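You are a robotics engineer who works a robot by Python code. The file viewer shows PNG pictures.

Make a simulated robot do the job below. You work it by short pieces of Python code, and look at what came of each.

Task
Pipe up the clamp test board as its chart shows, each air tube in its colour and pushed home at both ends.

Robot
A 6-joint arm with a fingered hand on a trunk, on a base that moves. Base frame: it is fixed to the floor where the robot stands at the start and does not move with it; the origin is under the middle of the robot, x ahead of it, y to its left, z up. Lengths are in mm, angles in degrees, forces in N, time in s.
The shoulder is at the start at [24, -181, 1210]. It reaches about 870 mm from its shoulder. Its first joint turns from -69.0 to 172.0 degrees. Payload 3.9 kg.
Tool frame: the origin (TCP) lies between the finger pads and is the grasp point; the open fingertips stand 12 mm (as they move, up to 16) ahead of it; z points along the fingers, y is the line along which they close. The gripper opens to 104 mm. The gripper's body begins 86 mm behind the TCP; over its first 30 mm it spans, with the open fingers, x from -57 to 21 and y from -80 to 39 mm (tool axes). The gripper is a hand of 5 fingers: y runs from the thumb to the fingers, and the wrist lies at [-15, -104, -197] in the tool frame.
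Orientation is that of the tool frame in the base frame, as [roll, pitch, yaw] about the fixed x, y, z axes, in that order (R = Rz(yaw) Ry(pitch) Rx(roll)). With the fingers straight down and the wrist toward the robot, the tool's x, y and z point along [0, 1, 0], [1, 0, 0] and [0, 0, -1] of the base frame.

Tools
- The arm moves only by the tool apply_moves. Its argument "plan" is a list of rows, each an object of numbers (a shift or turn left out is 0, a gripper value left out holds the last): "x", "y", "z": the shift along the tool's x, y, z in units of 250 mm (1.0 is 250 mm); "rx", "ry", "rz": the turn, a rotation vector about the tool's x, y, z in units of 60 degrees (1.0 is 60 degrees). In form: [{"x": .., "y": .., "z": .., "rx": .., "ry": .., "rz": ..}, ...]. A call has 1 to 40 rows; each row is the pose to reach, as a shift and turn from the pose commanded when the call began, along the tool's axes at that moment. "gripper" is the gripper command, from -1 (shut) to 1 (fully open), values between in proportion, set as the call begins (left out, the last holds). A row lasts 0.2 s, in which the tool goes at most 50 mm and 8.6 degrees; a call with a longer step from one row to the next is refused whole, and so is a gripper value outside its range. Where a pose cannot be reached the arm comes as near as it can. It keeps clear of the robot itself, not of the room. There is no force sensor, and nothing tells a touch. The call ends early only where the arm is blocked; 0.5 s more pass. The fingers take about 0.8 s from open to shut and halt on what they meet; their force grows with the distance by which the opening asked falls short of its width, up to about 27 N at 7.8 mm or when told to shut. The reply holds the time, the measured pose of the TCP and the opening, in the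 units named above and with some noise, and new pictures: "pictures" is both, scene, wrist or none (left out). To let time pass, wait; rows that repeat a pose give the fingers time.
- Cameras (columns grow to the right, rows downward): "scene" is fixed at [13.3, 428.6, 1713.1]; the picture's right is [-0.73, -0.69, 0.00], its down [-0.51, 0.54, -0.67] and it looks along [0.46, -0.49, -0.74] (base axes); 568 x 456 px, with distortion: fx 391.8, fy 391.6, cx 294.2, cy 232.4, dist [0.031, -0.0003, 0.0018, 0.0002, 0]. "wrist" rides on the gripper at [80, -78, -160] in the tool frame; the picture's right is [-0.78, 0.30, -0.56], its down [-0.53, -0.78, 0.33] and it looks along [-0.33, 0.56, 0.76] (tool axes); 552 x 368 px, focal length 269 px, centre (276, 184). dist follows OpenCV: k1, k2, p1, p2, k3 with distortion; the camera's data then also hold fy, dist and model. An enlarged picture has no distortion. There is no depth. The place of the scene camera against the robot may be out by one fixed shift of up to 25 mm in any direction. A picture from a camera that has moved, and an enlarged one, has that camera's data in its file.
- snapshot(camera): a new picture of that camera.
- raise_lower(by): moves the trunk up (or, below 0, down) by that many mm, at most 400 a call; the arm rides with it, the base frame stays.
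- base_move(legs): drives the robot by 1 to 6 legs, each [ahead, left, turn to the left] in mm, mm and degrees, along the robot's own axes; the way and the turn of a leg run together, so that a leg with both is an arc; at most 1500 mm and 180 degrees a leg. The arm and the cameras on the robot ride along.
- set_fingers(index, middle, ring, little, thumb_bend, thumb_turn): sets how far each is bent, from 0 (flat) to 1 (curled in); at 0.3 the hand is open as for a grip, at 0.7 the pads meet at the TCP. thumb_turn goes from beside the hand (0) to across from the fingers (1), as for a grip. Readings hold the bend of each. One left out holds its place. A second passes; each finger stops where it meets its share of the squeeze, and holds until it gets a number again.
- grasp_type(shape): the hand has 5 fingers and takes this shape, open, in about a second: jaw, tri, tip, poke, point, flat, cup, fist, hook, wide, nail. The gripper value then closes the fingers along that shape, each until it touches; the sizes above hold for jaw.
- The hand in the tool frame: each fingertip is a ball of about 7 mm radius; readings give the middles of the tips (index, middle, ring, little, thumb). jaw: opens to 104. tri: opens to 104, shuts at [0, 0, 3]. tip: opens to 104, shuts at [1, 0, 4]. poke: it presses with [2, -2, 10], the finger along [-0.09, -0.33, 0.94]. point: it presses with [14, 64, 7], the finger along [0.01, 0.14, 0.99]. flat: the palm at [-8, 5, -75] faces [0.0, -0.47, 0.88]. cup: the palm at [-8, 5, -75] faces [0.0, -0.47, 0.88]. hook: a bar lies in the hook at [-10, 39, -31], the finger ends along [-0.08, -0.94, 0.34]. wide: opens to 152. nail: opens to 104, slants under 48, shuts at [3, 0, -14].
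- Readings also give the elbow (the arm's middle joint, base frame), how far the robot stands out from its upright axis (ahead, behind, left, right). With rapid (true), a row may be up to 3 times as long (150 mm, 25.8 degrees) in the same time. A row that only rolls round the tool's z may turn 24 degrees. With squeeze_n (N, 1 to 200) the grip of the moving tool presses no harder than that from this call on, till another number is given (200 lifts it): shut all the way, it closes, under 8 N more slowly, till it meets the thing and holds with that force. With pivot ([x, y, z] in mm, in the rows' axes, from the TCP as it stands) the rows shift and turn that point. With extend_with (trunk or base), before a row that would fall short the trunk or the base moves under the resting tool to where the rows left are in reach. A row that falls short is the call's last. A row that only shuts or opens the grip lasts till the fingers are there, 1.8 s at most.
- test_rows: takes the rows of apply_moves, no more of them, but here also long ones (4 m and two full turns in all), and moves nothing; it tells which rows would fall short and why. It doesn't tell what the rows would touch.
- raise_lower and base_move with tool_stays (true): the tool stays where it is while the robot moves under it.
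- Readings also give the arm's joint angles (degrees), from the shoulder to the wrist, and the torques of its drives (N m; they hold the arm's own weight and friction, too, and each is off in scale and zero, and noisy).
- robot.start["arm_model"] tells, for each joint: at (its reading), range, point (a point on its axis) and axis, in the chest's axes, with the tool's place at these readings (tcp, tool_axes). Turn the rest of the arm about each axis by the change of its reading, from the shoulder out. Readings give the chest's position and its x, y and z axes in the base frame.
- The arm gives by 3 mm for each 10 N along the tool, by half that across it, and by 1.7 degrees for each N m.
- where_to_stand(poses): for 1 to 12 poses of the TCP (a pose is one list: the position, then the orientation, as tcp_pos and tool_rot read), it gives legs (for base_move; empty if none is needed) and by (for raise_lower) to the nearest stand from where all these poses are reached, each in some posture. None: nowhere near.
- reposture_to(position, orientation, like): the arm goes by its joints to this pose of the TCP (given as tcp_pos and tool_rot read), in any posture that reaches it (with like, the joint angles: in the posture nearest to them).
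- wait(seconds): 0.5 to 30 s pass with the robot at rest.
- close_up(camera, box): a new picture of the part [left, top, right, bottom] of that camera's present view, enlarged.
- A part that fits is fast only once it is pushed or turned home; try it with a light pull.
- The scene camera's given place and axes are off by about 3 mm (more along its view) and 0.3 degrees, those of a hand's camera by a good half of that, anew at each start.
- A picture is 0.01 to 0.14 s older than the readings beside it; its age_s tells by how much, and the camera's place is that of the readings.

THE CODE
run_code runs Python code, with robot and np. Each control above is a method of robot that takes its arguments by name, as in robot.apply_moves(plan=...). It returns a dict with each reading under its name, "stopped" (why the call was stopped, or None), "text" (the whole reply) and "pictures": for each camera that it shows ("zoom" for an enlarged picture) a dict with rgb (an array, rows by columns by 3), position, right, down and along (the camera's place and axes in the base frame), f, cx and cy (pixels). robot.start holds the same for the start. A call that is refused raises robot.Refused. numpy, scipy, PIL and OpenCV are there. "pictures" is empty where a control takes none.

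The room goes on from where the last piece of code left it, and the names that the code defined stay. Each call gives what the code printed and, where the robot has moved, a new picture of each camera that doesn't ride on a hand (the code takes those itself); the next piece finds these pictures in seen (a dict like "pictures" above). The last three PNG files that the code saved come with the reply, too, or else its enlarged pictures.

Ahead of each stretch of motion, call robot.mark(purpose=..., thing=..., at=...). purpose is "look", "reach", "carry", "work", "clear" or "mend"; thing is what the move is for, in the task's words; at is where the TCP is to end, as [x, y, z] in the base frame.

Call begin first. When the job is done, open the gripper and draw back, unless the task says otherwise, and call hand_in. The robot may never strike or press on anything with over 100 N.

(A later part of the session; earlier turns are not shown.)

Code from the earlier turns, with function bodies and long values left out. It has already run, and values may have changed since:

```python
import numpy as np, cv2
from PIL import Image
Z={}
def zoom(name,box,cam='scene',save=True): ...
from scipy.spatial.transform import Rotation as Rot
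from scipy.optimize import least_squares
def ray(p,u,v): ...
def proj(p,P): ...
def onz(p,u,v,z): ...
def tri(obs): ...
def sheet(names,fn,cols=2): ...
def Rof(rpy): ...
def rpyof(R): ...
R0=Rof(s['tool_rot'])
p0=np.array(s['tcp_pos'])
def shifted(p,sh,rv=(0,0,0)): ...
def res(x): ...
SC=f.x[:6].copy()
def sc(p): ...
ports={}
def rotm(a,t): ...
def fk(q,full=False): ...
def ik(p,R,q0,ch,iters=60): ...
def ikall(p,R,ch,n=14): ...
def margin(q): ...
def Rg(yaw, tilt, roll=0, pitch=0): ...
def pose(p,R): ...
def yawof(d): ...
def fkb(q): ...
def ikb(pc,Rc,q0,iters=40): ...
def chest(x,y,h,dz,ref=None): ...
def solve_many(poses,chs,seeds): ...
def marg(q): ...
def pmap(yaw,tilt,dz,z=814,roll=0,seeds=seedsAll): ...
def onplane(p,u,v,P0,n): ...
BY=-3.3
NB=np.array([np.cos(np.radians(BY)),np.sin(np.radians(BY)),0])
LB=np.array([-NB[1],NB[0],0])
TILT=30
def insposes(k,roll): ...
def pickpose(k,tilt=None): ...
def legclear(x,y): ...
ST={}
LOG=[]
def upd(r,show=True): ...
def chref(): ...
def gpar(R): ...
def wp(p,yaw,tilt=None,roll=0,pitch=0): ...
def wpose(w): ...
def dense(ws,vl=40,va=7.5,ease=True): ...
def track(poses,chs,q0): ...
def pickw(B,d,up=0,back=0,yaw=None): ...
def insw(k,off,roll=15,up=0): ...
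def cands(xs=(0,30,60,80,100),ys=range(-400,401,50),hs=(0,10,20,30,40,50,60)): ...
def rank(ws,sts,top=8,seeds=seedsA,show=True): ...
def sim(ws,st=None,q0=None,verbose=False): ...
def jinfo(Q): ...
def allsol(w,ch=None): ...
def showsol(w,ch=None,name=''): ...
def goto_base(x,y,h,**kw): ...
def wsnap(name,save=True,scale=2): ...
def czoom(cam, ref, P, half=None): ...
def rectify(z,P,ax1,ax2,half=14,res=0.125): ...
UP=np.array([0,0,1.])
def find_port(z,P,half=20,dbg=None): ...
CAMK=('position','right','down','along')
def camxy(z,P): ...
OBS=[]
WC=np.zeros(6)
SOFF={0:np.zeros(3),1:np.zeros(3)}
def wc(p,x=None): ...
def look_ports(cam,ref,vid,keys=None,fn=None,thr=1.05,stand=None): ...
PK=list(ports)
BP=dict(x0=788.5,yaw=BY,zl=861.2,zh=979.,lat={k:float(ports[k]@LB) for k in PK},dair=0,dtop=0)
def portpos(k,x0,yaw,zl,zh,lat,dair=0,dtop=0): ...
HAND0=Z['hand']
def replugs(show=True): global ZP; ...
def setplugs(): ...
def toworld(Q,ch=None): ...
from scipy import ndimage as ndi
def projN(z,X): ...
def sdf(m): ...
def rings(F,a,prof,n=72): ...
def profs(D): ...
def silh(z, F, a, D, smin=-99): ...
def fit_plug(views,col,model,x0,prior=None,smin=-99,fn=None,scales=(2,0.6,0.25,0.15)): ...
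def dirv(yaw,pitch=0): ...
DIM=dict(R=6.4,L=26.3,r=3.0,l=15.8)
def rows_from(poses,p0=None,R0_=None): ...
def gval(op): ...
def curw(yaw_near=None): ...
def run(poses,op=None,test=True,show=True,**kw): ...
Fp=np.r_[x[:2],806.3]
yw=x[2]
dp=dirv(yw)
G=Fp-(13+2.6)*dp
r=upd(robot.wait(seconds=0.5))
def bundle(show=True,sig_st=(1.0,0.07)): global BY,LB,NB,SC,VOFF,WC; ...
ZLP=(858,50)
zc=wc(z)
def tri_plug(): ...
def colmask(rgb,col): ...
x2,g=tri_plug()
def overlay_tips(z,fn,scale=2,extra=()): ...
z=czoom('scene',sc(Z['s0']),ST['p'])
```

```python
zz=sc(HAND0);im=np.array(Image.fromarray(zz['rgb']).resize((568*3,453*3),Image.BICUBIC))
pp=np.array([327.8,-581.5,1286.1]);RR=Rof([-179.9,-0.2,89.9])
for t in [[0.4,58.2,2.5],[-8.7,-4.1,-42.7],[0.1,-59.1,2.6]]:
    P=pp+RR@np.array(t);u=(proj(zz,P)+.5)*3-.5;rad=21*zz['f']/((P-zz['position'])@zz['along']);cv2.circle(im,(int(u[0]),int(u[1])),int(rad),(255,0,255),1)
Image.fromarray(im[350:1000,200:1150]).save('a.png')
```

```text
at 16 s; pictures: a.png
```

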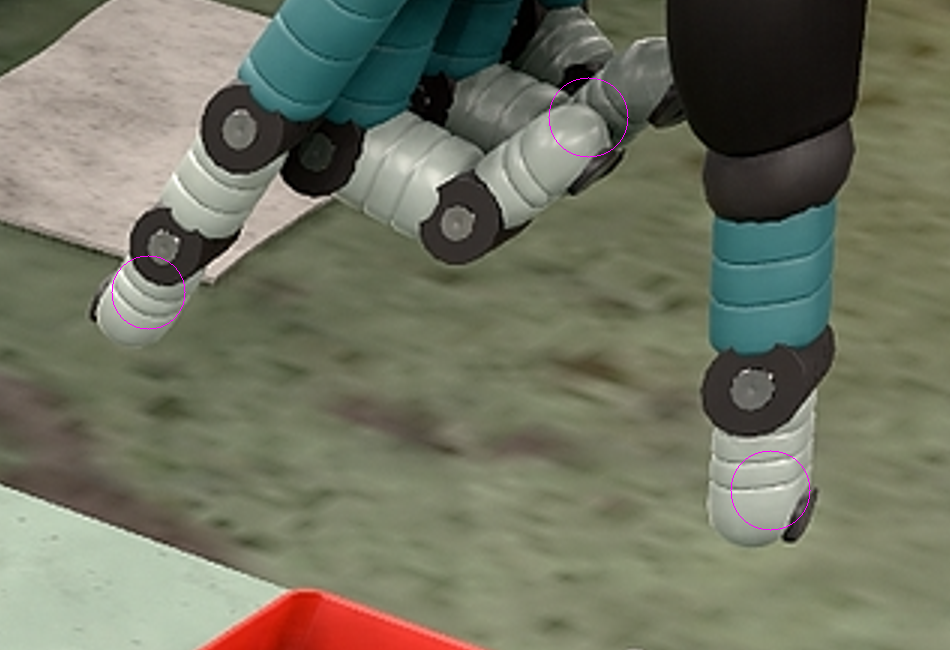

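```python
ZLP=(856.5,0.5);bundle(2)
zz=sc(HAND0)
for t,uv in zip([[0.4,58.2,2.5],[-8.7,-4.1,-42.7],[0.1,-59.1,2.6]],[(112,220.3),(258,160.3),(318,284)]): print(proj(zz,pp+RR@np.array(t))-uv)
ZP=replugs();setplugs()
z=czoom('wrist',wc(Z['w6']),ST['p']+10*dp);x2,g=fit_plug([wc(z)],'O',lambda x:(np.r_[x[:2],ZP],dirv(x[2]),DIM),np.r_[Fp[:2],yw],fn='fit.png');print(x2,g,'tool',ST['R'].T@(np.r_[x2[:2],ZP]-13*dirv(x2[2])-ST['p']))
```

```text
SC [-0.05, -0.5, -9.82, -0.09, 0.05, 0.08] WC [0.66, -1.32, -3.52, -0.02, -0.12, -0.11] sd [0.57, 0.53, 0.71, 0.05, 0.05, 0.12]
board [793.22, -2.31, 856.18, 975.88, 0.04, -0.07] sd [1.12, 0.13, 0.5, 0.52, 0.17, 0.11] cost 15.8
stands {0: [0.0, 0.0, -0.0], 1: [-0.44, -0.35, 0.05]} rms 0.031 max 0.1
lat [281.0, 293.0, 229.2, 121.5, 72.6, 30.8, -17.1, -59.0, -106.9, -148.8, -196.7, -238.6, 93.7, 29.9, -105.8, -169.7, -305.4, -369.3]
{'w0': [0.03, 0.02, -0.07, 0.03, -0.02, -0.04], 'w2': [-0.03, -0.06, 0.01, -0.02, 0.01, 0.02], 'w3': [0.1, 0.35, 0.03, 0.03, 0.02, 0.09], 'w5': [0.2, 0.0, 0.25, -0.02, -0.05, -0.05], 'w6': [-0.32, -0.31, -0.12, -0.01, 0.05, -0.01]}
[ 2.7 -1.1]
[2.7 1.1]
[3.2 1.2]
[807.8 808.  807.1 805.9 807.  807.6]
[ 707.7 -141.   -32.5] 0.9948453608247423 tool [-0.5 -1.   6.7]
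at 16 s; pictures: fit.png
```

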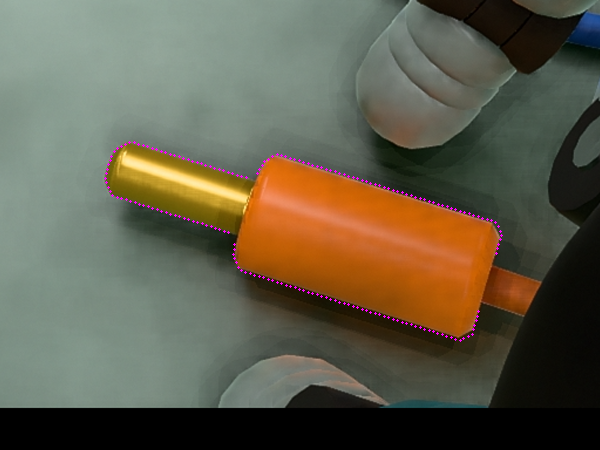

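```python
G2=G.copy();G2[2]=812.3
r=run([wpose(wp(G2,yw))]*3,op=0)
wsnap('w7',save=False);z=czoom('wrist',wc(Z['w7']),ST['p']+10*dp,half=60);overlay_tips(wc(z),'a.png')
```

```text
t 16.9 stop None tcp [ 694.1 -133.4  813.8] err [ 0.4 -0.8  1.5] [-0.1  0.  -0.2] open 7.0 [0.8, 7.5, 4.2] [0.7, -11.4, 2.8] q [ 44  -4  28 -48 -87 156]
at 17 s; pictures: scene, a.png
```

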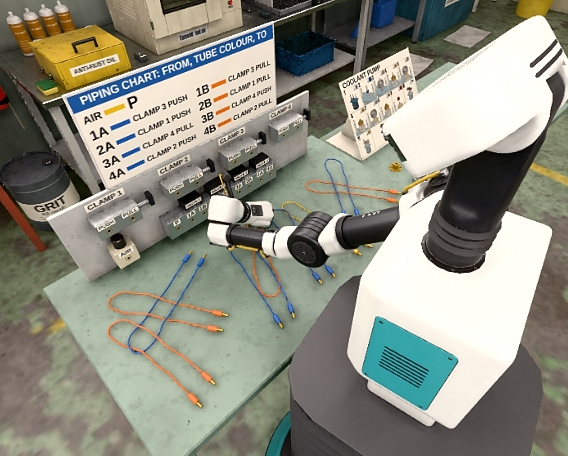

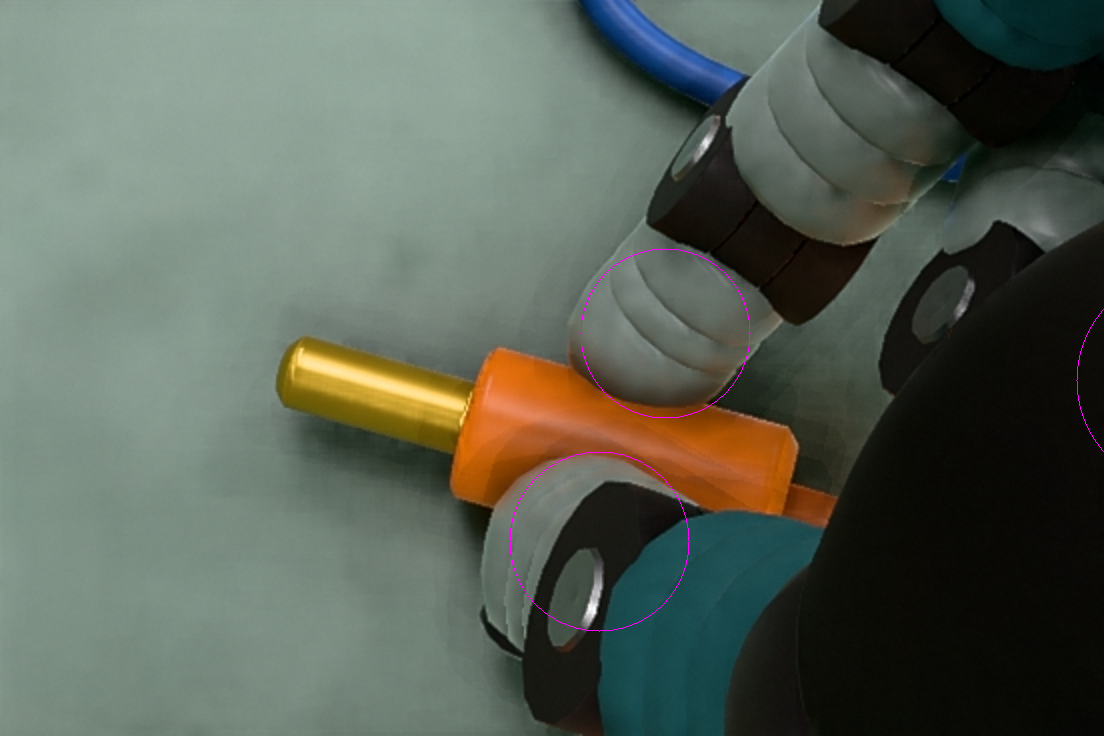

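```python
robot.mark(purpose='carry',thing='orange air tube plug to port 4B',at=(ports['4B']-16*NB).tolist())
r=run([wpose(wp(G2+[0,0,h],yw)) for h in (6,14,24,36)])
wsnap('w8',save=False);z=czoom('wrist',wc(Z['w8']),ST['p']+10*dp,half=46);overlay_tips(wc(z),'a.png')
def tool_cam(z):
    # the same picture with its camera in the tool frame (fixed mount, no noise of the readings)
    q=dict(z);q['position']=CAMT[0]+WC[:3];Rr=Rot.from_rotvec(np.radians(WC[3:])).as_matrix()
    for i,k in enumerate(CAMK[1:]): q[k]=Rr@CAMT[1][i]
    return q
vs=[Z[k] for k in('w2','w3','w4','w5','w6','w7','w8')]
for v in vs: print(v['tR'].T@(v['position']-v['tp']),np.round(v['tR'].T@v['along'],4).tolist())
```

```text
t 18.3 stop None tcp [ 694.7 -131.5  847.6] err [ 1.   1.1 -0.7] [-0.1  0.  -0.2] open 6.4 [2.6, 8.0, 3.9] [0.7, -11.4, 2.8] q [ 42  -4  40 -48 -93 150]
[  81.7  -77.3 -159.8] [-0.3357, 0.5547, 0.7614]
[  81.1  -77.4 -160.2] [-0.3349, 0.5533, 0.7627]
[  78.2  -78.1 -160.3] [-0.3353, 0.5554, 0.761]
[  78.8  -78.  -159.8] [-0.336, 0.5556, 0.7606]
[  80.3  -80.  -158.8] [-0.3331, 0.5585, 0.7596]
[  80.1  -78.1 -158.8] [-0.3356, 0.5534, 0.7624]
[  81.3  -77.  -161.4] [-0.3337, 0.5535, 0.763]
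at 18 s; pictures: scene, a.png
```

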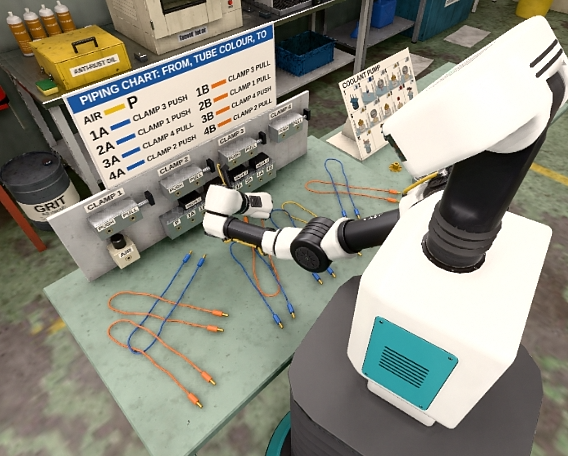

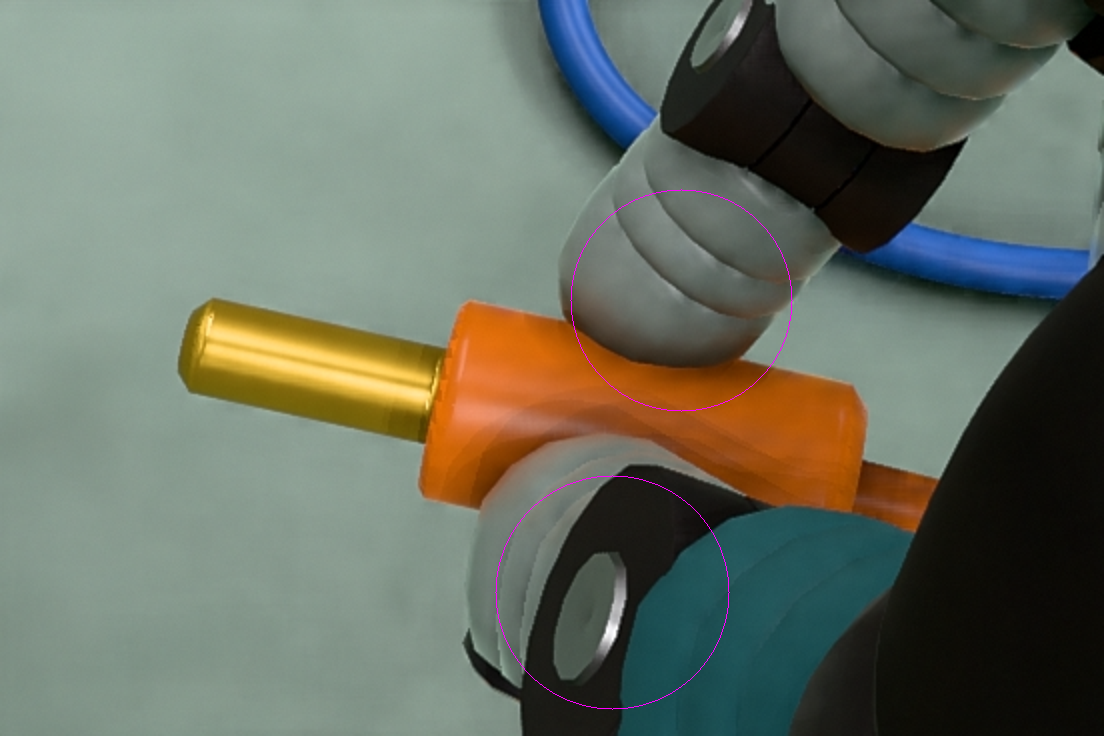

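```python
vs=[(Z['w0'],p0,R0),(Z['w1'],pp,RR),(Z['w6'],Z['w6']['tp'],Z['w6']['tR'])]
for v,p_,R_ in vs: print(R_.T@(v['position']-p_))
Cm=np.mean([[R_.T@v[k] for k in CAMK[1:]] for v,p_,R_ in vs],0);Cm=Rot.from_matrix(Cm).as_matrix()
CAMT=(np.array([80.1,-77.9,-160.1]),Cm);print(np.round(Cm,4).tolist())
def tool_from_cam(p):
    C=Rot.from_matrix(np.array([p[k] for k in CAMK[1:]])).as_matrix();R=C.T@CAMT[1];return p['position']-R@CAMT[0],R
def wsnap(name,save=True,scale=2):
    r=robot.snapshot(camera='wrist');p=r['pictures']['wrist'];p['tp'],p['tR']=tool_from_cam(p);Z[name]=p;ST['p'],ST['R']=p['tp'].copy(),p['tR'].copy()
    if save: Image.fromarray(p['rgb']).resize((552*scale,368*scale),Image.LANCZOS).save(name+'.png')
    return p
RG0=Rg(0,TILT)  # tool axes in the nominal plug frame (x along the pin, y left, z up)
def handmodel(x):
    # x: front face middle (3) in the nominal plug frame about the TCP, yaw, pitch
    return RG0.T@x[:3],RG0.T@dirv(x[3],x[4]),DIM
def inhand(col,x0=(15.6,1.5,-5.5,0,0),fn='fit.png',smin=-27):
    w=wsnap('wh',save=False);z=czoom('wrist',wc(w),ST['p']+ST['R']@RG0.T@np.array([14,0,-4]));zt=tool_cam(z)
    ym=-(ST['tips'][0][1]+ST['tips'][4][1])/2-0.7
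    def prior(x):
        c=x[:3]-13*dirv(x[3],x[4]);return np.array([(c[1]-ym)/1.0,(c[2]+5.5)/2,x[3]/8,x[4]/15])
    best=None
    for yw_,pt in [(x0[3],x0[4]),(-5,0),(5,0),(0,10),(0,-10)]:
        xx=np.array(x0,float);xx[:3]+=13*(dirv(yw_,pt)-dirv(x0[3],x0[4]));xx[3:]=yw_,pt
        x,g=fit_plug([zt],col,handmodel,xx,prior,smin=smin);print('  ',np.round(x,2).tolist(),round(g,3))
        if best is None or g>best[1]: best=(x,g)
    x,g=fit_plug([zt],col,handmodel,best[0],prior,smin=smin,fn=fn,scales=(0.25,0.15));ST['zt']=zt
    print('in hand',np.round(x,2).tolist(),round(g,2),'tip',x[:3]+15.8*dirv(x[3],x[4]),'mid',x[:3]-13*dirv(x[3],x[4]));return x
H=inhand('O')
```

```text
[  80.4  -77.8 -160.3]
[  80.5  -77.8 -160.2]
[  80.3  -80.  -158.8]
[[-0.7752, 0.2962, -0.5579], [-0.5362, -0.7755, 0.3334], [-0.3339, 0.5576, 0.76]]
   [16.18, 2.06, -6.6, 6.07, -0.08] 0.585
   [16.94, 1.57, -7.98, 2.54, -8.16] 0.513
   [16.16, 2.07, -6.57, 6.3, 0.46] 0.59
   [16.18, 2.06, -6.6, 4.69, -3.2] 0.559
   [16.15, 2.15, -6.41, 5.19, -1.92] 0.562
in hand [16.18, 2.02, -6.67, 6.45, 0.8] 0.59 tip [31.9  3.8 -6.5] mid [ 3.3  0.6 -6.9]
at 18 s; pictures: fit.png
```

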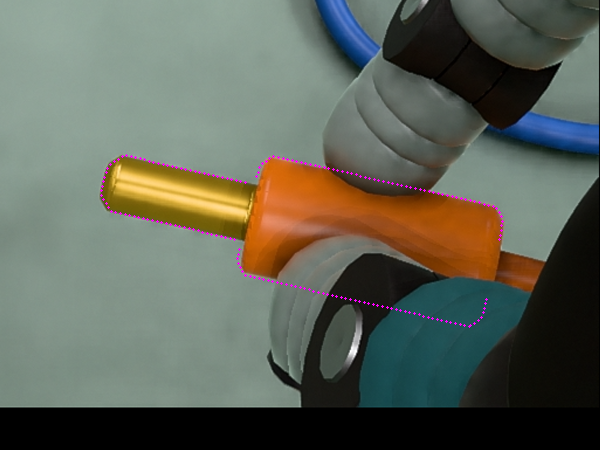

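```python
def fit_plug(views,col,model,x0,prior=None,smin=-99,fn=None,scales=(2,0.8,0.35,0.2),SD=None,wts=None):
    SD=SD or [sdf(colmask(z['rgb'],col)) for z in views];x=np.array(x0,float)
    for fs in scales:
        F,a,D=model(x);SI=[silh(z,F,a,D,smin) for z in views]
        def pts(x,k):
            F,a,D=model(x);pb,pp=profs(D);U=projN(views[k],np.vstack([rings(F,a,pb),rings(F,a,pp)]));i,j,t,s_=SI[k];return U[i]*(1-t)+U[j]*t
        def rr(x):
            o=[];es=[]
            for k in range(len(views)):
                u=pts(x,k);e=ndi.map_coordinates(SD[k],[u[:,1],u[:,0]],order=1,mode='nearest')/SI[k][3];es.append(e)
                o.append(e/np.sqrt(fs*fs+e*e)*(wts[k] if wts else 1))
            rr.e=es
            if prior: o.append(prior(x))
            return np.concatenate(o)
        f=least_squares(lambda d:rr(x+d-1),np.ones(len(x)),diff_step=0.01,max_nfev=30);x=x+f.x-1
    rr(x);good=float((np.abs(np.concatenate(rr.e))<0.2).mean());fit_plug.cost=f.cost;fit_plug.each=[round(float((np.abs(e)<0.3).mean()),2) for e in rr.e]
    if fn:
        ims=[]
        for k,z in enumerate(views):
            u=pts(x,k);c=u.mean(0);hw=28*SI[k][3];S=600/(2*hw)
            M=np.array([[S,0,300-S*c[0]],[0,S,225-S*c[1]]]);im=cv2.warpAffine(z['rgb'],M,(600,450),flags=cv2.INTER_CUBIC)
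            for p in u@M[:,:2].T+M[:,2]: cv2.circle(im,(int(round(p[0])),int(round(p[1]))),1,(255,0,255),-1)
            ims.append(im)
        Image.fromarray(np.hstack(ims)).save(fn)
    return x,good
zt=ST['zt'];SD=[sdf(colmask(zt['rgb'],'O'))]
for pt in (-5,0,5,10,15,20):
    c=np.array([3.3,0.6,-6.5]);y0=6.3-0.42*pt
    x,g=fit_plug([zt],'O',lambda x:handmodel(np.r_[x,pt]),np.r_[c+13*dirv(y0,pt),y0],SD=SD,scales=(0.8,0.35,0.2),fn='f%d.png'%pt if pt in(0,10) else None)
    print(pt,np.round(x,2),'mid',x[:3]-13*dirv(x[3],pt),round(g,3),round(fit_plug.cost,2))
```

```text
-5 [16.1  2.7 -5.3  3.7] mid [ 3.1  1.8 -4.1] 0.541 49.09
0 [16.2  2.1 -6.5  6.1] mid [ 3.3  0.7 -6.5] 0.549 45.97
5 [16.1  2.  -6.6  8.4] mid [ 3.3  0.2 -7.7] 0.619 43.08
10 [16.   2.3 -6.  10.6] mid [ 3.4 -0.1 -8.3] 0.585 46.46
15 [ 16.7 -16.7 -39.6   3. ] mid [  4.2 -17.4 -43. ] 0.114 84.12
20 [11.5 10.  17.  -1. ] mid [-0.7 10.3 12.5] 0.089 84.63
at 18 s; pictures: f0.png, f10.png
```

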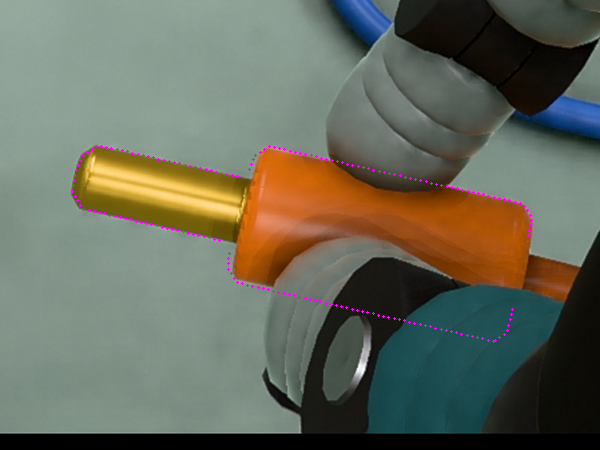

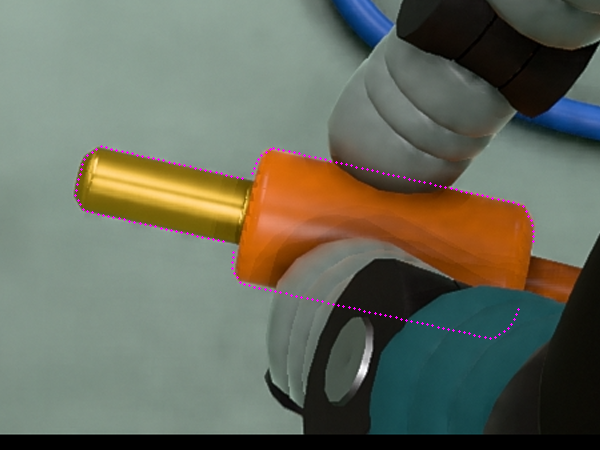

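```python
def minrot(a,b):
    v=np.cross(a,b);s_=np.linalg.norm(v);return Rot.from_rotvec(v/max(s_,1e-9)*np.arctan2(s_,a@b)).as_matrix()
def ins_pose(k,H,gap,roll,P=None):
    # tool pose that puts the pin's tip gap mm before the port (negative: inside)
    F,a,_=handmodel(H);R=Rg(BY,TILT,roll)@minrot(a,RG0.T@np.array([1.,0,0]))
    P=ports[k] if P is None else P
    return P-(gap+DIM['l'])*NB-R@F,R
def pw(p,R,near=0):
    # waypoint for a pose, with pitch 0 folded into tilt
    x=R[:,1];f=least_squares(lambda x:Rot.from_matrix(Rg(*x)@R.T).as_rotvec(),[yawof(np.cross(UP,R[:,1])),TILT,0]).x
    f[0]+=360*np.round((near-f[0])/360);return wp(p,f[0],f[1],f[2])
H=np.array([16.1,2.0,-6.6,7.5,3.0])
pe,Re=ins_pose('4B',H,12,30);we=pw(pe,Re);print(we)
w0=pw(ST['cp'],ST['cR'])
wm=(w0+we)/2;wm[:3]+=[-5,-15,12];wn=we.copy();wn[:3]-=12*NB
ws=[w0,wm,wn,we];sim(ws)
r=run([wpose(w) for w in dense(ws,35,7)])
w=wsnap('w9');print(ST['p']-ST['cp'])
zs=sc(czoom('scene',sc(Z['s0']),ports['4B']-20*NB));Image.fromarray(zs['rgb']).resize((1136,906),Image.BICUBIC).save('a.png')
zw=wc(czoom('wrist',wc(w),ports['4B']-20*NB));Image.fromarray(zw['rgb']).resize((1104,736),Image.BICUBIC).save('b.png')
```

```text
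[ 739.2 -272.3  862.7  -10.9   22.7   29.5    0. ]
rows 7 marg 21 sv 0.29 err 0.000 end [ 38  23  55   7 -78 111]
t 20.4 stop None tcp [ 740.  -272.5  863.9] err [ 0.8 -0.2  1.2] [ 0.1  0.1 -0. ] open 0.1 [1.6, 6.2, 4.4] [0.3, -7.8, 3.6] q [ 38  23  57   6 -79 112]
[ 0.3  0.2 -0.6]
at 20 s; pictures: scene, w9.png, a.png, b.png
```

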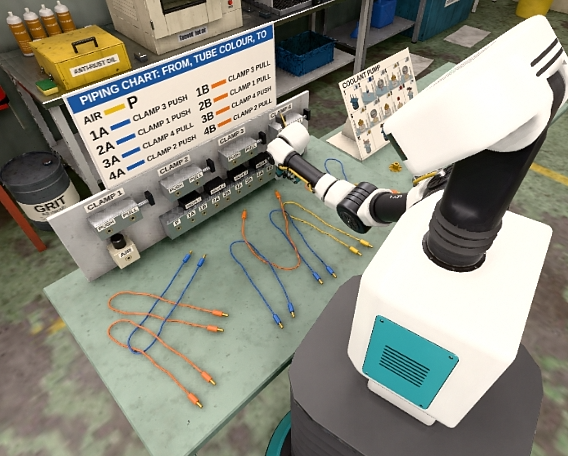

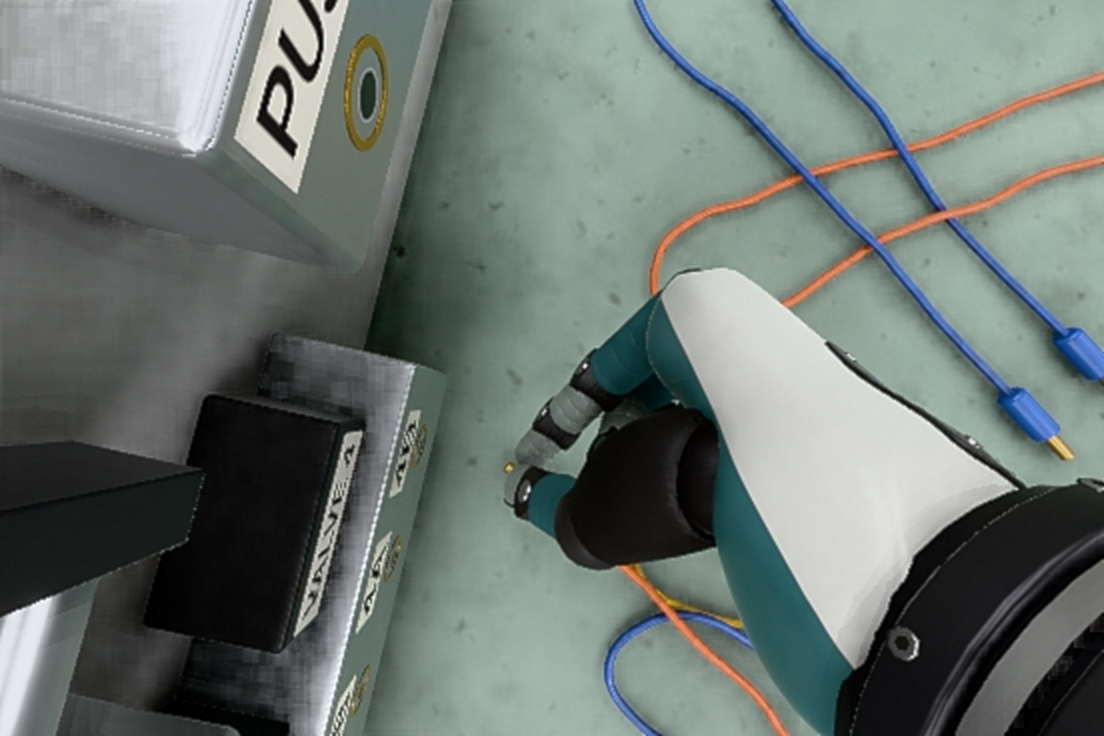

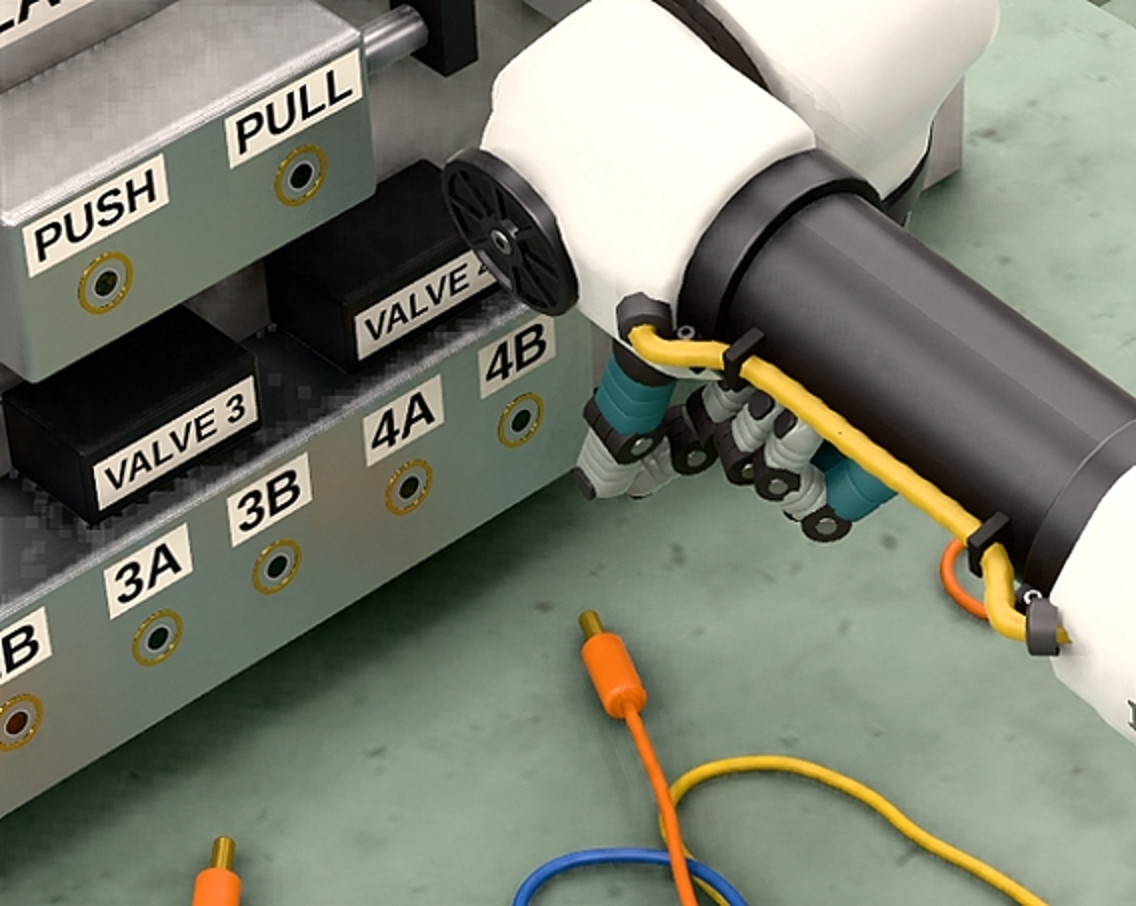

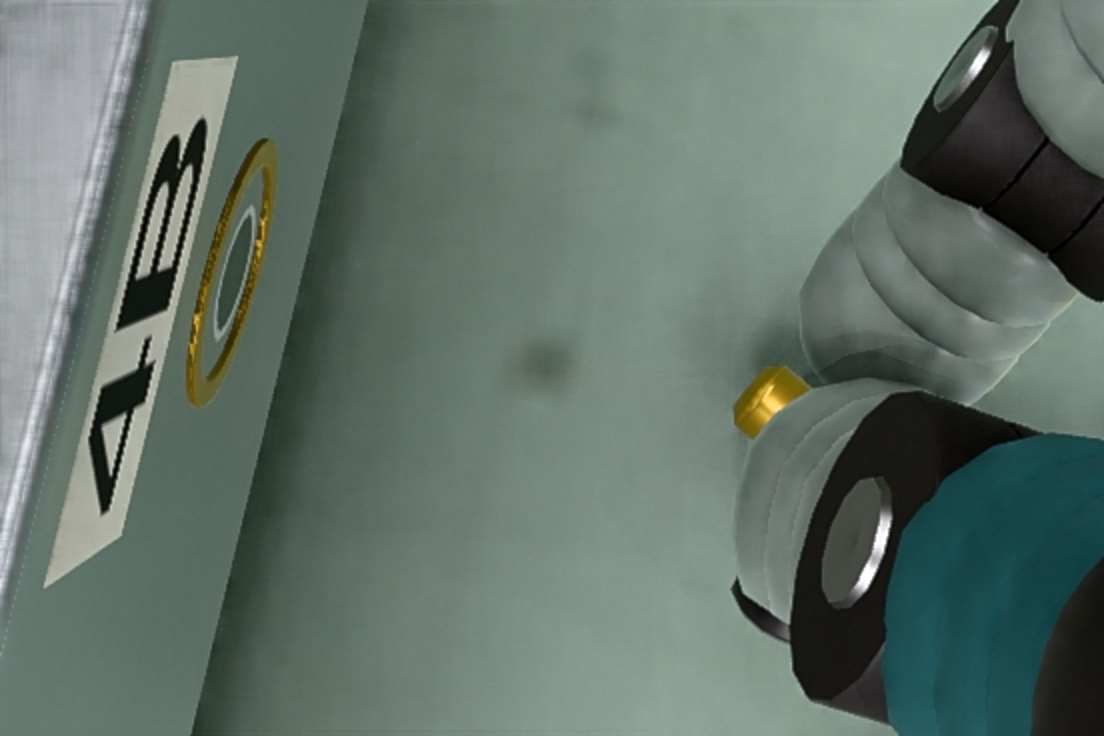

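```python
ZP=807.3
A=onz(zs,588/2,615/2,ZP);B=onz(zs,628/2,705/2,ZP);d=(A-B)/np.linalg.norm(A-B);print(A,B,yawof(d))
def table_fit(views,col,F,yaw,fn='fit.png',free=False):
    if free: x,g=fit_plug(views,col,lambda x:(x[:3],dirv(x[3],x[4]),DIM),np.r_[F,yaw,0],fn=fn,prior=lambda x:np.array([(x[2]-ZP)/2,x[4]/5]));print('plug',np.round(x,1),round(g,2),fit_plug.each);return x
    x,g=fit_plug(views,col,lambda x:(np.r_[x[:2],ZP],dirv(x[2]),DIM),np.r_[F[:2],yaw],fn=fn);print('plug',np.round(x,1),round(g,2),fit_plug.each);return np.r_[x[:2],ZP,x[2],0]
X=table_fit([zs],'O',B+26*d,yawof(d))
C=X[:3]-13*dirv(X[3]);R=Rg(X[3],30);tcp=C-R@np.array([3,0,-12])
cam=tcp+R@CAMT[0];print('tcp',tcp,'cam',cam,'gap to face',BP['x0']-cam@NB,'lat',cam@LB)
o=look_ports('wrist',Z['w9'],'w9',fn='pw.png',thr=0.9);print({k:v-ports[k] for k,v in o.items()})
# the camera's body and the fingers as seen by the scene camera
overlay_tips(zs,'a.png')
```

```text
[ 750.5 -263.   807.3] [ 715.4 -243.9  807.3] -28.459733893833405
plug [ 739.1 -256.2  -27.9] 0.48 [0.72]
tcp [ 730.6 -251.7  795.4] cam [ 757.7 -177.9  974.1] gap to face 28.96586614581065 lat -147.12419365281573
{'4A': array([-0.1, -2.8,  3.5]), '4B': array([-0.1, -1.9,  2.9]), 'C4push': array([-0. , -0.6,  1.1])}
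at 20 s; pictures: fit.png, pw.png, a.png
```

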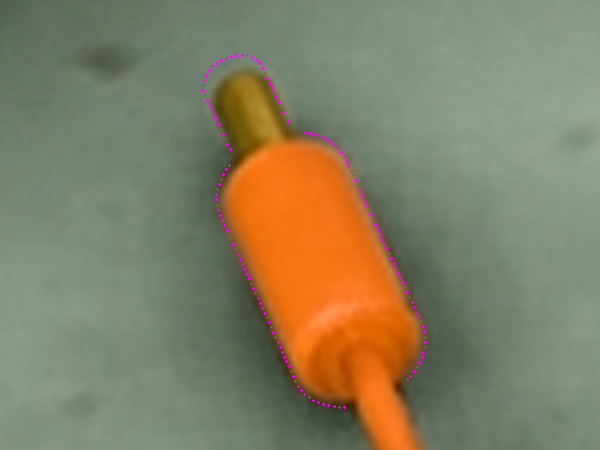

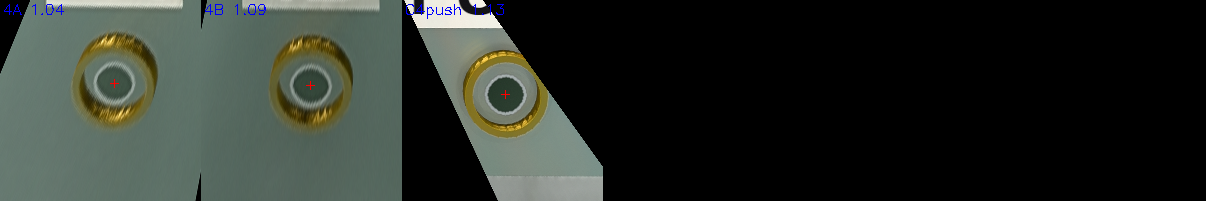

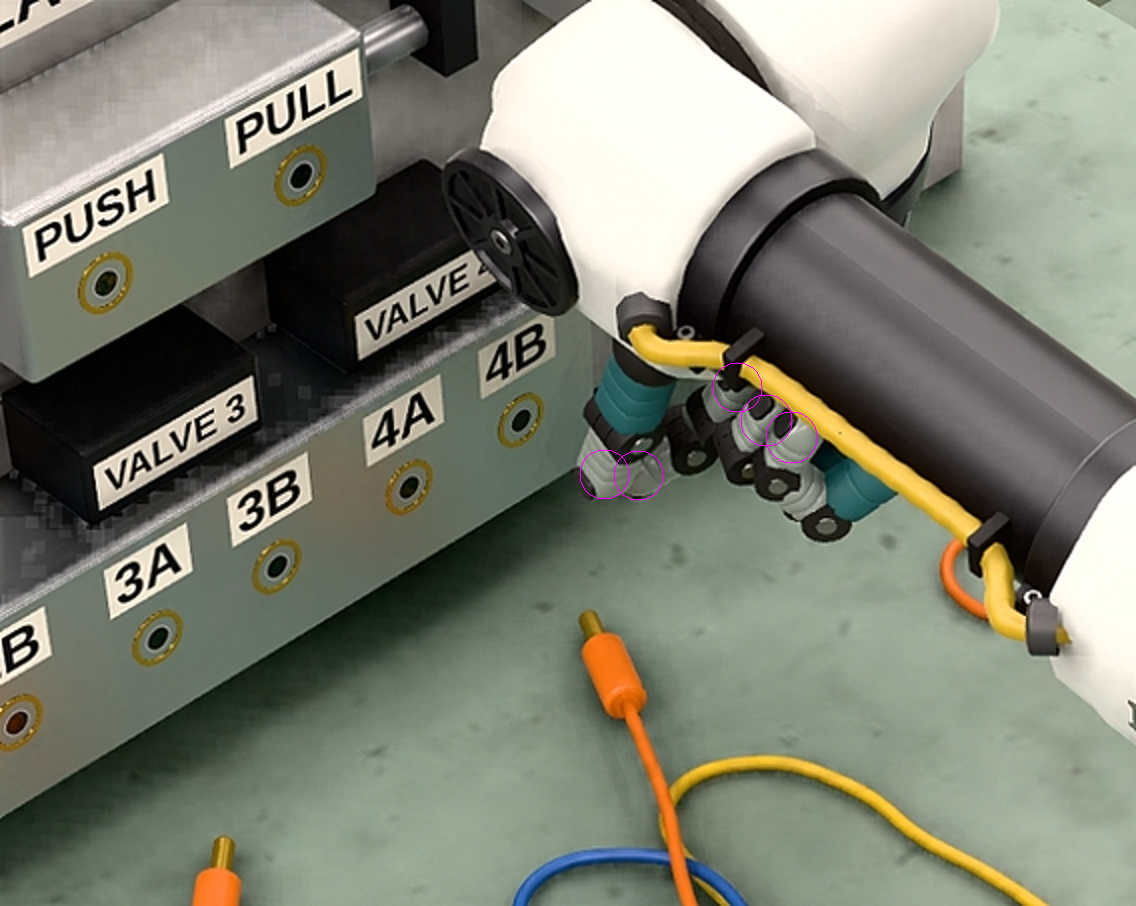

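```python
def totool(P,p=None,R=None): return (ST['R'] if R is None else R).T@(P-(ST['p'] if p is None else p))
for nm,uv,xx in [('little PIP',(826,523),-47),('little DIP',(777,485),-44),('ring DIP',(741,466),-31),('middle DIP',(692,456),-16),('thumb IP',(642,445),-9)]:
    t=totool(onplane(zs,uv[0]/2,uv[1]/2,ST['p']+ST['R']@[xx,0,0],ST['R'][:,0]));print(nm,t)
zz=sc(HAND0)
for nm,uv,xx in [('index PIP',(240,128),14),('index DIP',(163,246),9),('mid PIP',(317,153),-3),('mid DIP',(457,224),-3),('thumb IP',(752,390),9),('thumb nail lo',(792,540),2),('thumb nail hi',(812,492),2),('thumb end',(752,545),0)]:
    u=((uv[0]+200.5)/3-.5,(uv[1]+350.5)/3-.5);print(nm,totool(onplane(zz,*u,pp+RR@[xx,0,0],RR[:,0]),pp,RR))
bundle(1)
```

```text
little PIP [-47.   15.2 -41.9]
little DIP [-44.  -11.  -52.8]
ring DIP [-31.   -9.9 -43.5]
middle DIP [-16.   -7.6 -27.5]
thumb IP [ -9.  -18.2 -21.8]
index PIP [ 14.   46.6 -36.6]
index DIP [  9.   55.4 -12.1]
mid PIP [ -3.   37.9 -29.9]
mid DIP [ -3.    9.7 -25.3]
thumb IP [  9.  -51.9 -18.3]
thumb nail lo [  2.  -66.    5.8]
thumb nail hi [  2.  -66.   -2.7]
thumb end [  0.  -59.5   9.4]
SC [-0.71, 0.73, -10.29, -0.08, 0.01, 0.02] WC [0.31, -1.7, -2.71, -0.02, -0.09, -0.06] sd [0.41, 0.46, 0.58, 0.04, 0.05, 0.08]
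board [793.76, -2.38, 855.13, 974.94, 0.03, -0.11] sd [0.87, 0.09, 0.55, 0.56, 0.17, 0.09] cost 21.7
stands {0: [0.0, 0.0, -0.0], 1: [-0.53, -0.35, 0.03]} rms 0.03 max 0.08
at 20 s; pictures: none, as the robot has not moved
```

```python
ZT=800.0;ZP=806.4
SPH={'cam':([84,-85,-169],21),'stalk':([45,-90,-170],14),'body':([-18,-20,-100],45),'thumbbase':([0,-50,-75],28),'knuck':([-15,30,-70],32),'wrist':([-15,-104,-197],58),'little':([-42,15,-42],9),'ring':([-26,28,-33],9),'mid':([-10,38,-30],9)}
def board_gap(P,rad):
    s_=BP['x0']-P@NB;dz=P[...,2]-1004
    d=np.where(dz<0,s_,np.where(s_>0,np.hypot(s_,dz),dz));return np.minimum(d,s_+47)-rad
def clearance(poses,show=True):
    out={}
    for k,(c,rad) in SPH.items():
        P=np.array([p+R@np.array(c,float) for p,R in poses]);out[k]=(round(float(board_gap(P,rad).min())),round(float((P[:,2]-ZT-rad).min())))
    if show: print('clear board/table',out)
    return out
X=table_fit([sc(czoom('scene',sc(Z['s0']),X[:3]))],'O',X[:3],X[3],fn=None)
C=X[:3]-13*dirv(X[3]);yw=-24
NT=np.array([2.7,-1.0,-14.])
def nail_w(C,yw,h,tilt=None):
    R=Rg(yw,tilt or TILT);return wp(np.r_[C[:2],ZT+h]-R@NT,yw,tilt)
robot.mark(purpose='mend',thing='dropped orange air tube plug',at=nail_w(C,yw,9)[:3].tolist())
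r=upd(robot.grasp_type(shape='nail'))
w0=pw(ST['cp'],ST['cR']);w1=nail_w(C,yw,32);wm=(w0+w1)/2;wm[:3]+=[-12,0,5]
ws=[w0,wm,w1];sim(ws);ps=[wpose(w) for w in dense(ws,20,6)];clearance(ps+[wpose(nail_w(C,yw,9))])
r=run(ps,op=23)
w=wsnap('w10',save=False);z=czoom('wrist',wc(w),C,half=70);overlay_tips(wc(z),'a.png')
```

```text
plug [ 739.3 -256.4  -28.1] 0.46 [0.69]
t 21.3 stop None tcp [740.3, -272.4, 863.6] [-148.5, -19.5, -22.7] open 95.7 idx [-0.5, 53.9, 4.8] thumb [-0.3, -57.0, 1.7] 
  q [37.6, 22.7, 0.0, 56.9, 5.8, -79.1, 112.0] base [73.2, 97.8, 9.8] chest [55.1, 90.9, 1281.4]
rows 6 marg 23 sv 0.16 err 0.000 end [ 45   8  25 -43 -71 144]
clear board/table {'cam': (11, 163), 'stalk': (48, 151), 'body': (61, 28), 'thumbbase': (41, 32), 'knuck': (66, 17), 'wrist': (59, 101), 'little': (98, 2), 'ring': (81, 2), 'mid': (67, 8)}
t 24.0 stop None tcp [ 729.6 -251.2  816.5] err [-2.1  1.8 -2. ] [ 0.2  0.1 -0.3] open 21.4 [2.6, 15.7, -14.1] [1.5, -17.4, -15.3] q [ 45   8  27 -43 -72 143]
at 24 s; pictures: scene, a.png
```

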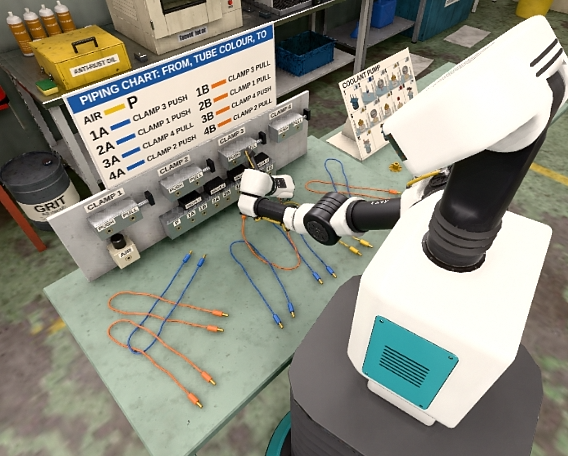

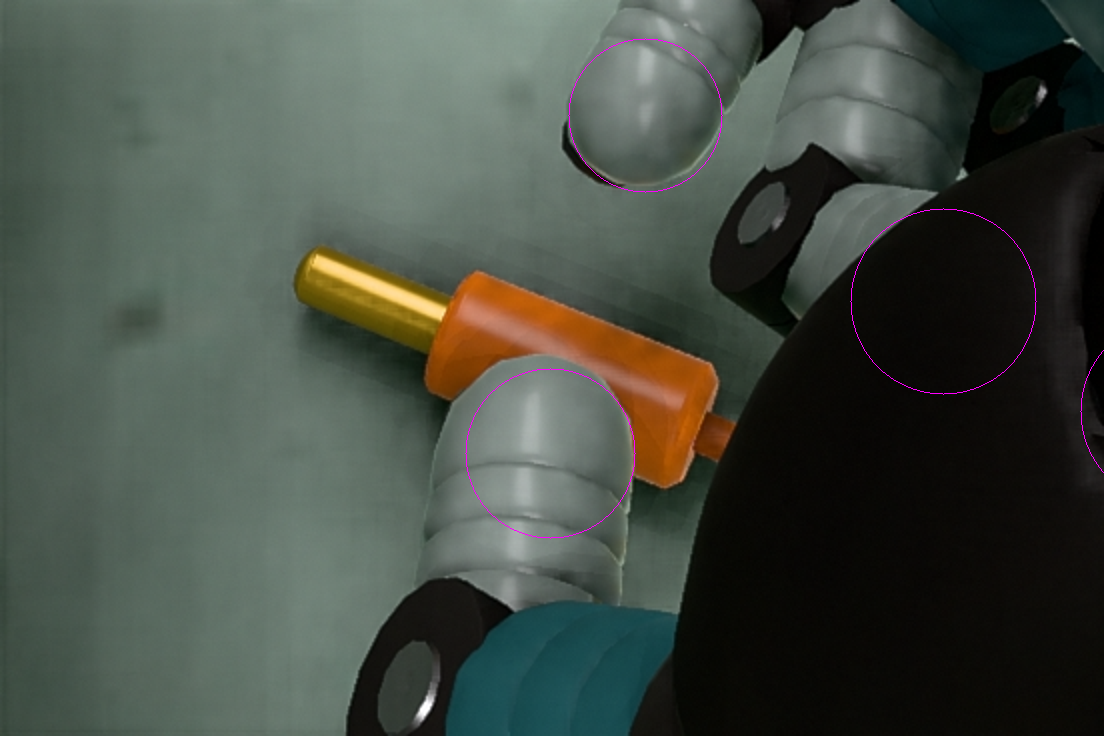

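```python
print(ST['p']-ST['cp'])
z=czoom('wrist',wc(w),C);X=table_fit([wc(z)],'O',X[:3],X[3]);C=X[:3]-13*dirv(X[3]);yw=X[3]+1.5
NT=np.array([2.1,-0.8,-14.6])
ps=[wpose(nail_w(C,yw,h)) for h in (22,14,10.5,9.5)];clearance(ps)
r=run(ps)
w=wsnap('w11',save=False);print(ST['p']-ST['cp']);z=czoom('wrist',wc(w),C,half=60);overlay_tips(wc(z),'a.png');print(r['joint torques'])
```

```text
[-1.   1.6 -0.8]
plug [ 737.7 -255.1  -28. ] 0.66 [0.75]
clear board/table {'cam': (8, 163), 'stalk': (44, 152), 'body': (60, 28), 'thumbbase': (39, 33), 'knuck': (77, 17), 'wrist': (54, 101), 'little': (103, 2), 'ring': (91, 2), 'mid': (81, 8)}
t 25.2 stop None tcp [ 729.5 -252.4  795.7] err [-1.2 -0.3 -0.1] [ 0.3 -0.   0.1] open 22.9 [1.7, 17.9, -13.8] [2.3, -19.9, -15.3] q [ 54   8   3 -48 -64 156]
[-1.1  0.8 -0.5]
[19.17, 2.77, 0.54, 5.73, -1.14, -0.25, -0.07]
at 25 s; pictures: scene, fit.png, a.png
```

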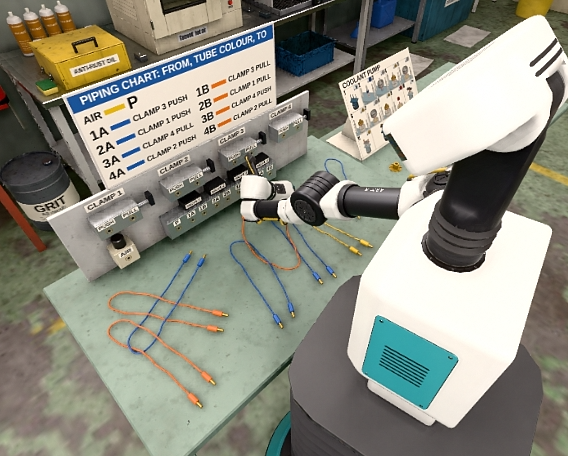

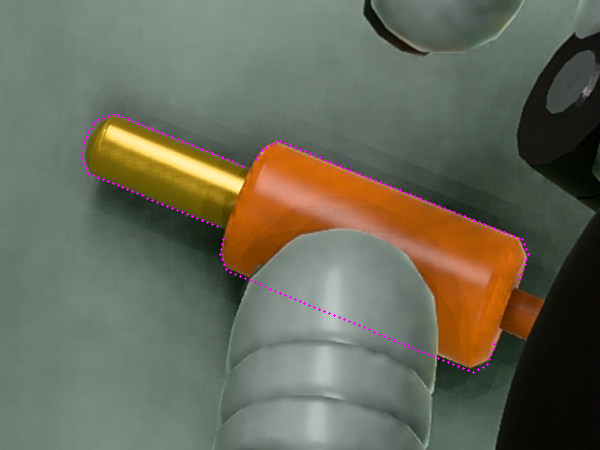

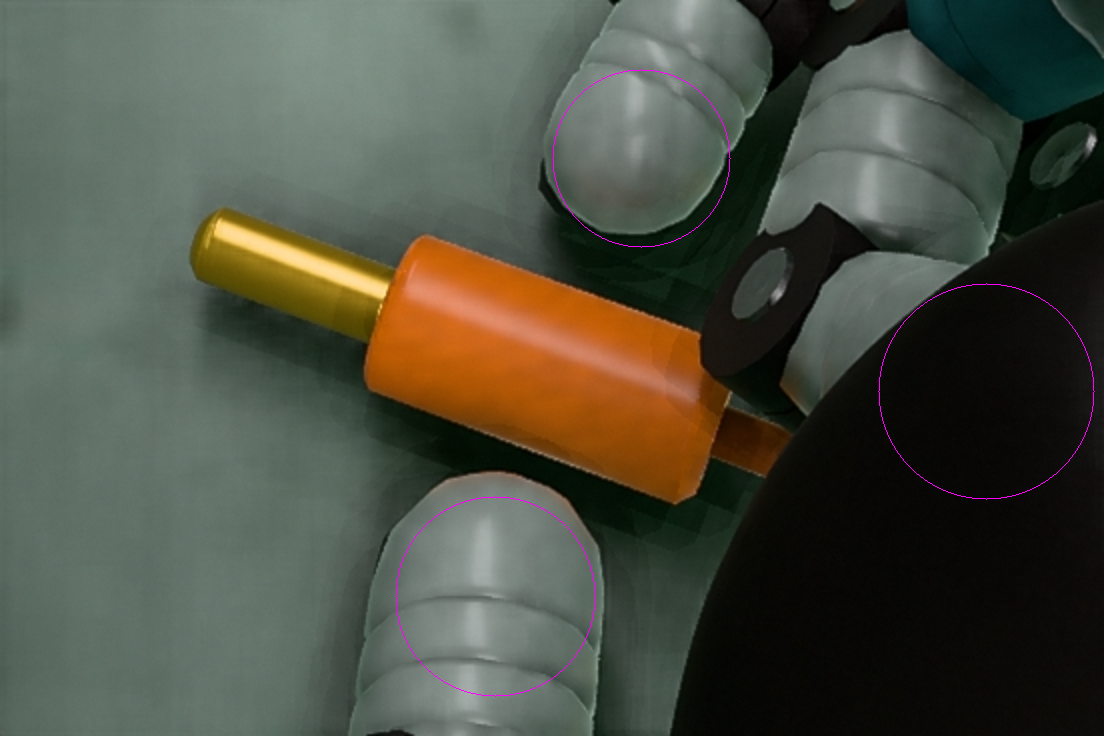

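```python
z=czoom('wrist',wc(w),C);X2=table_fit([wc(z)],'O',X[:3],X[3],fn=None);print('mid in tool',totool(X2[:3]-13*dirv(X2[3])))
C2=C+4*dirv(yw)*0
t=robot.test_rows(plan=rows_from([wpose(nail_w(C,yw,6.5))],ST['cp'],ST['cR']));print(t['text']);print(ST['r']['text'])
```

```text
plug [ 737.6 -255.2  -28.3] 0.65 [0.92]
mid in tool [  2.   -0.6 -11.7]
every row is in reach
fingertips at the last pose, as now bent (base frame): [[718.0, -266.0, 806.0], [704.0, -235.0, 829.0], [690.0, -224.0, 828.0], [678.0, -217.0, 828.0], [734.0, -233.0, 807.0]]
time_s: 25.2
tcp_pos: [729.5, -252.4, 795.7]
tool_rot: [-179.7, -29.9, -26.6]
opening: 22.9
shape: nail
bend: [0.72, 0.93, 0.95, 0.96, 0.5, 1.0]
fingertips: [[1.7, 17.9, -13.8], [-9.7, -4.4, -47.6], [-24.6, -7.3, -54.7], [-36.9, -8.5, -61.3], [2.3, -19.9, -15.3]]
joint angles: [54.5, 7.7, 0.0, 2.9, -47.7, -63.6, 155.7]
joint torques: [19.17, 2.77, 0.54, 5.73, -1.14, -0.25, -0.07]
elbow: [407.9, -70.9, 1114.0]
joints allow a turn about the tool's z of: [0.0, -100.0]
trunk travel left (down, up): [-385.0, 72.0]
robot x, y, heading: [73.2, 97.9, 9.8]
stands out: [612.0, 311.0, 284.0, 503.0]
chest position: [54.9, 92.2, 1283.5]
chest axes: [[0.9846, 0.1742, -0.0165], [-0.1742, 0.9847, 0.0026], [0.0167, 0.0003, 0.9999]]
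at 25 s; pictures: scene, 176_zoom.png
```

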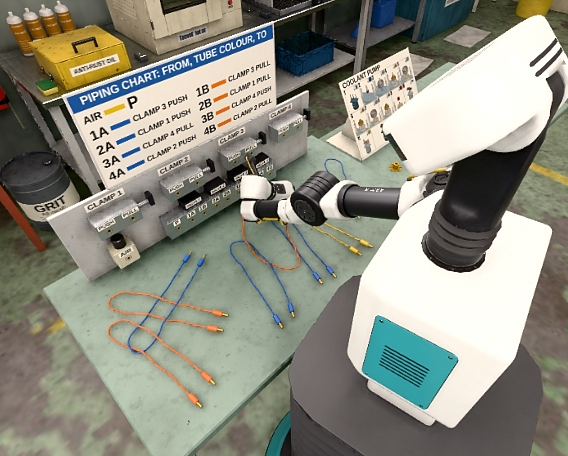

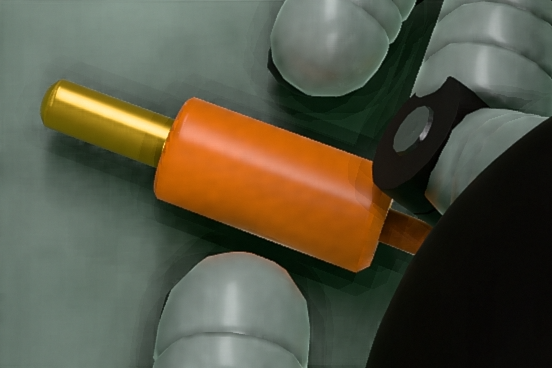

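```python
C2=C-1.5*dirv(yw)
r=run([wpose(nail_w(C2,yw,6.5))]*2);print(r['joint torques'])
r=run([wpose(nail_w(C2,yw,6.5))]*2,op=0,squeeze_n=5);print(r['joint torques'])
w=wsnap('w12',save=False);print(ST['p']-ST['cp']);z=czoom('wrist',wc(w),C,half=46);overlay_tips(wc(z),'a.png')
```

```text
t 25.8 stop None tcp [ 729.  -252.3  794.3] err [-0.4 -0.9  1.5] [0.2 0.  0.1] open 22.9 [1.7, 17.9, -13.8] [2.3, -19.9, -15.3] q [ 54   8   2 -48 -63 156]
[17.71, 1.95, 0.98, 5.35, -0.63, -0.2, 0.02]
t 27.8 stop None tcp [ 727.3 -252.2  795. ] err [-2.1 -0.8  2.2] [0.2 0.1 0.1] open 7.1 [4.7, 9.0, -14.1] [2.8, -13.3, -14.2] q [ 55   8   2 -48 -63 156]
[17.41, 1.94, 0.75, 5.67, -0.71, -0.03, -0.06]
[-1.7 -0.6  2.5]
at 28 s; pictures: scene, a.png
```

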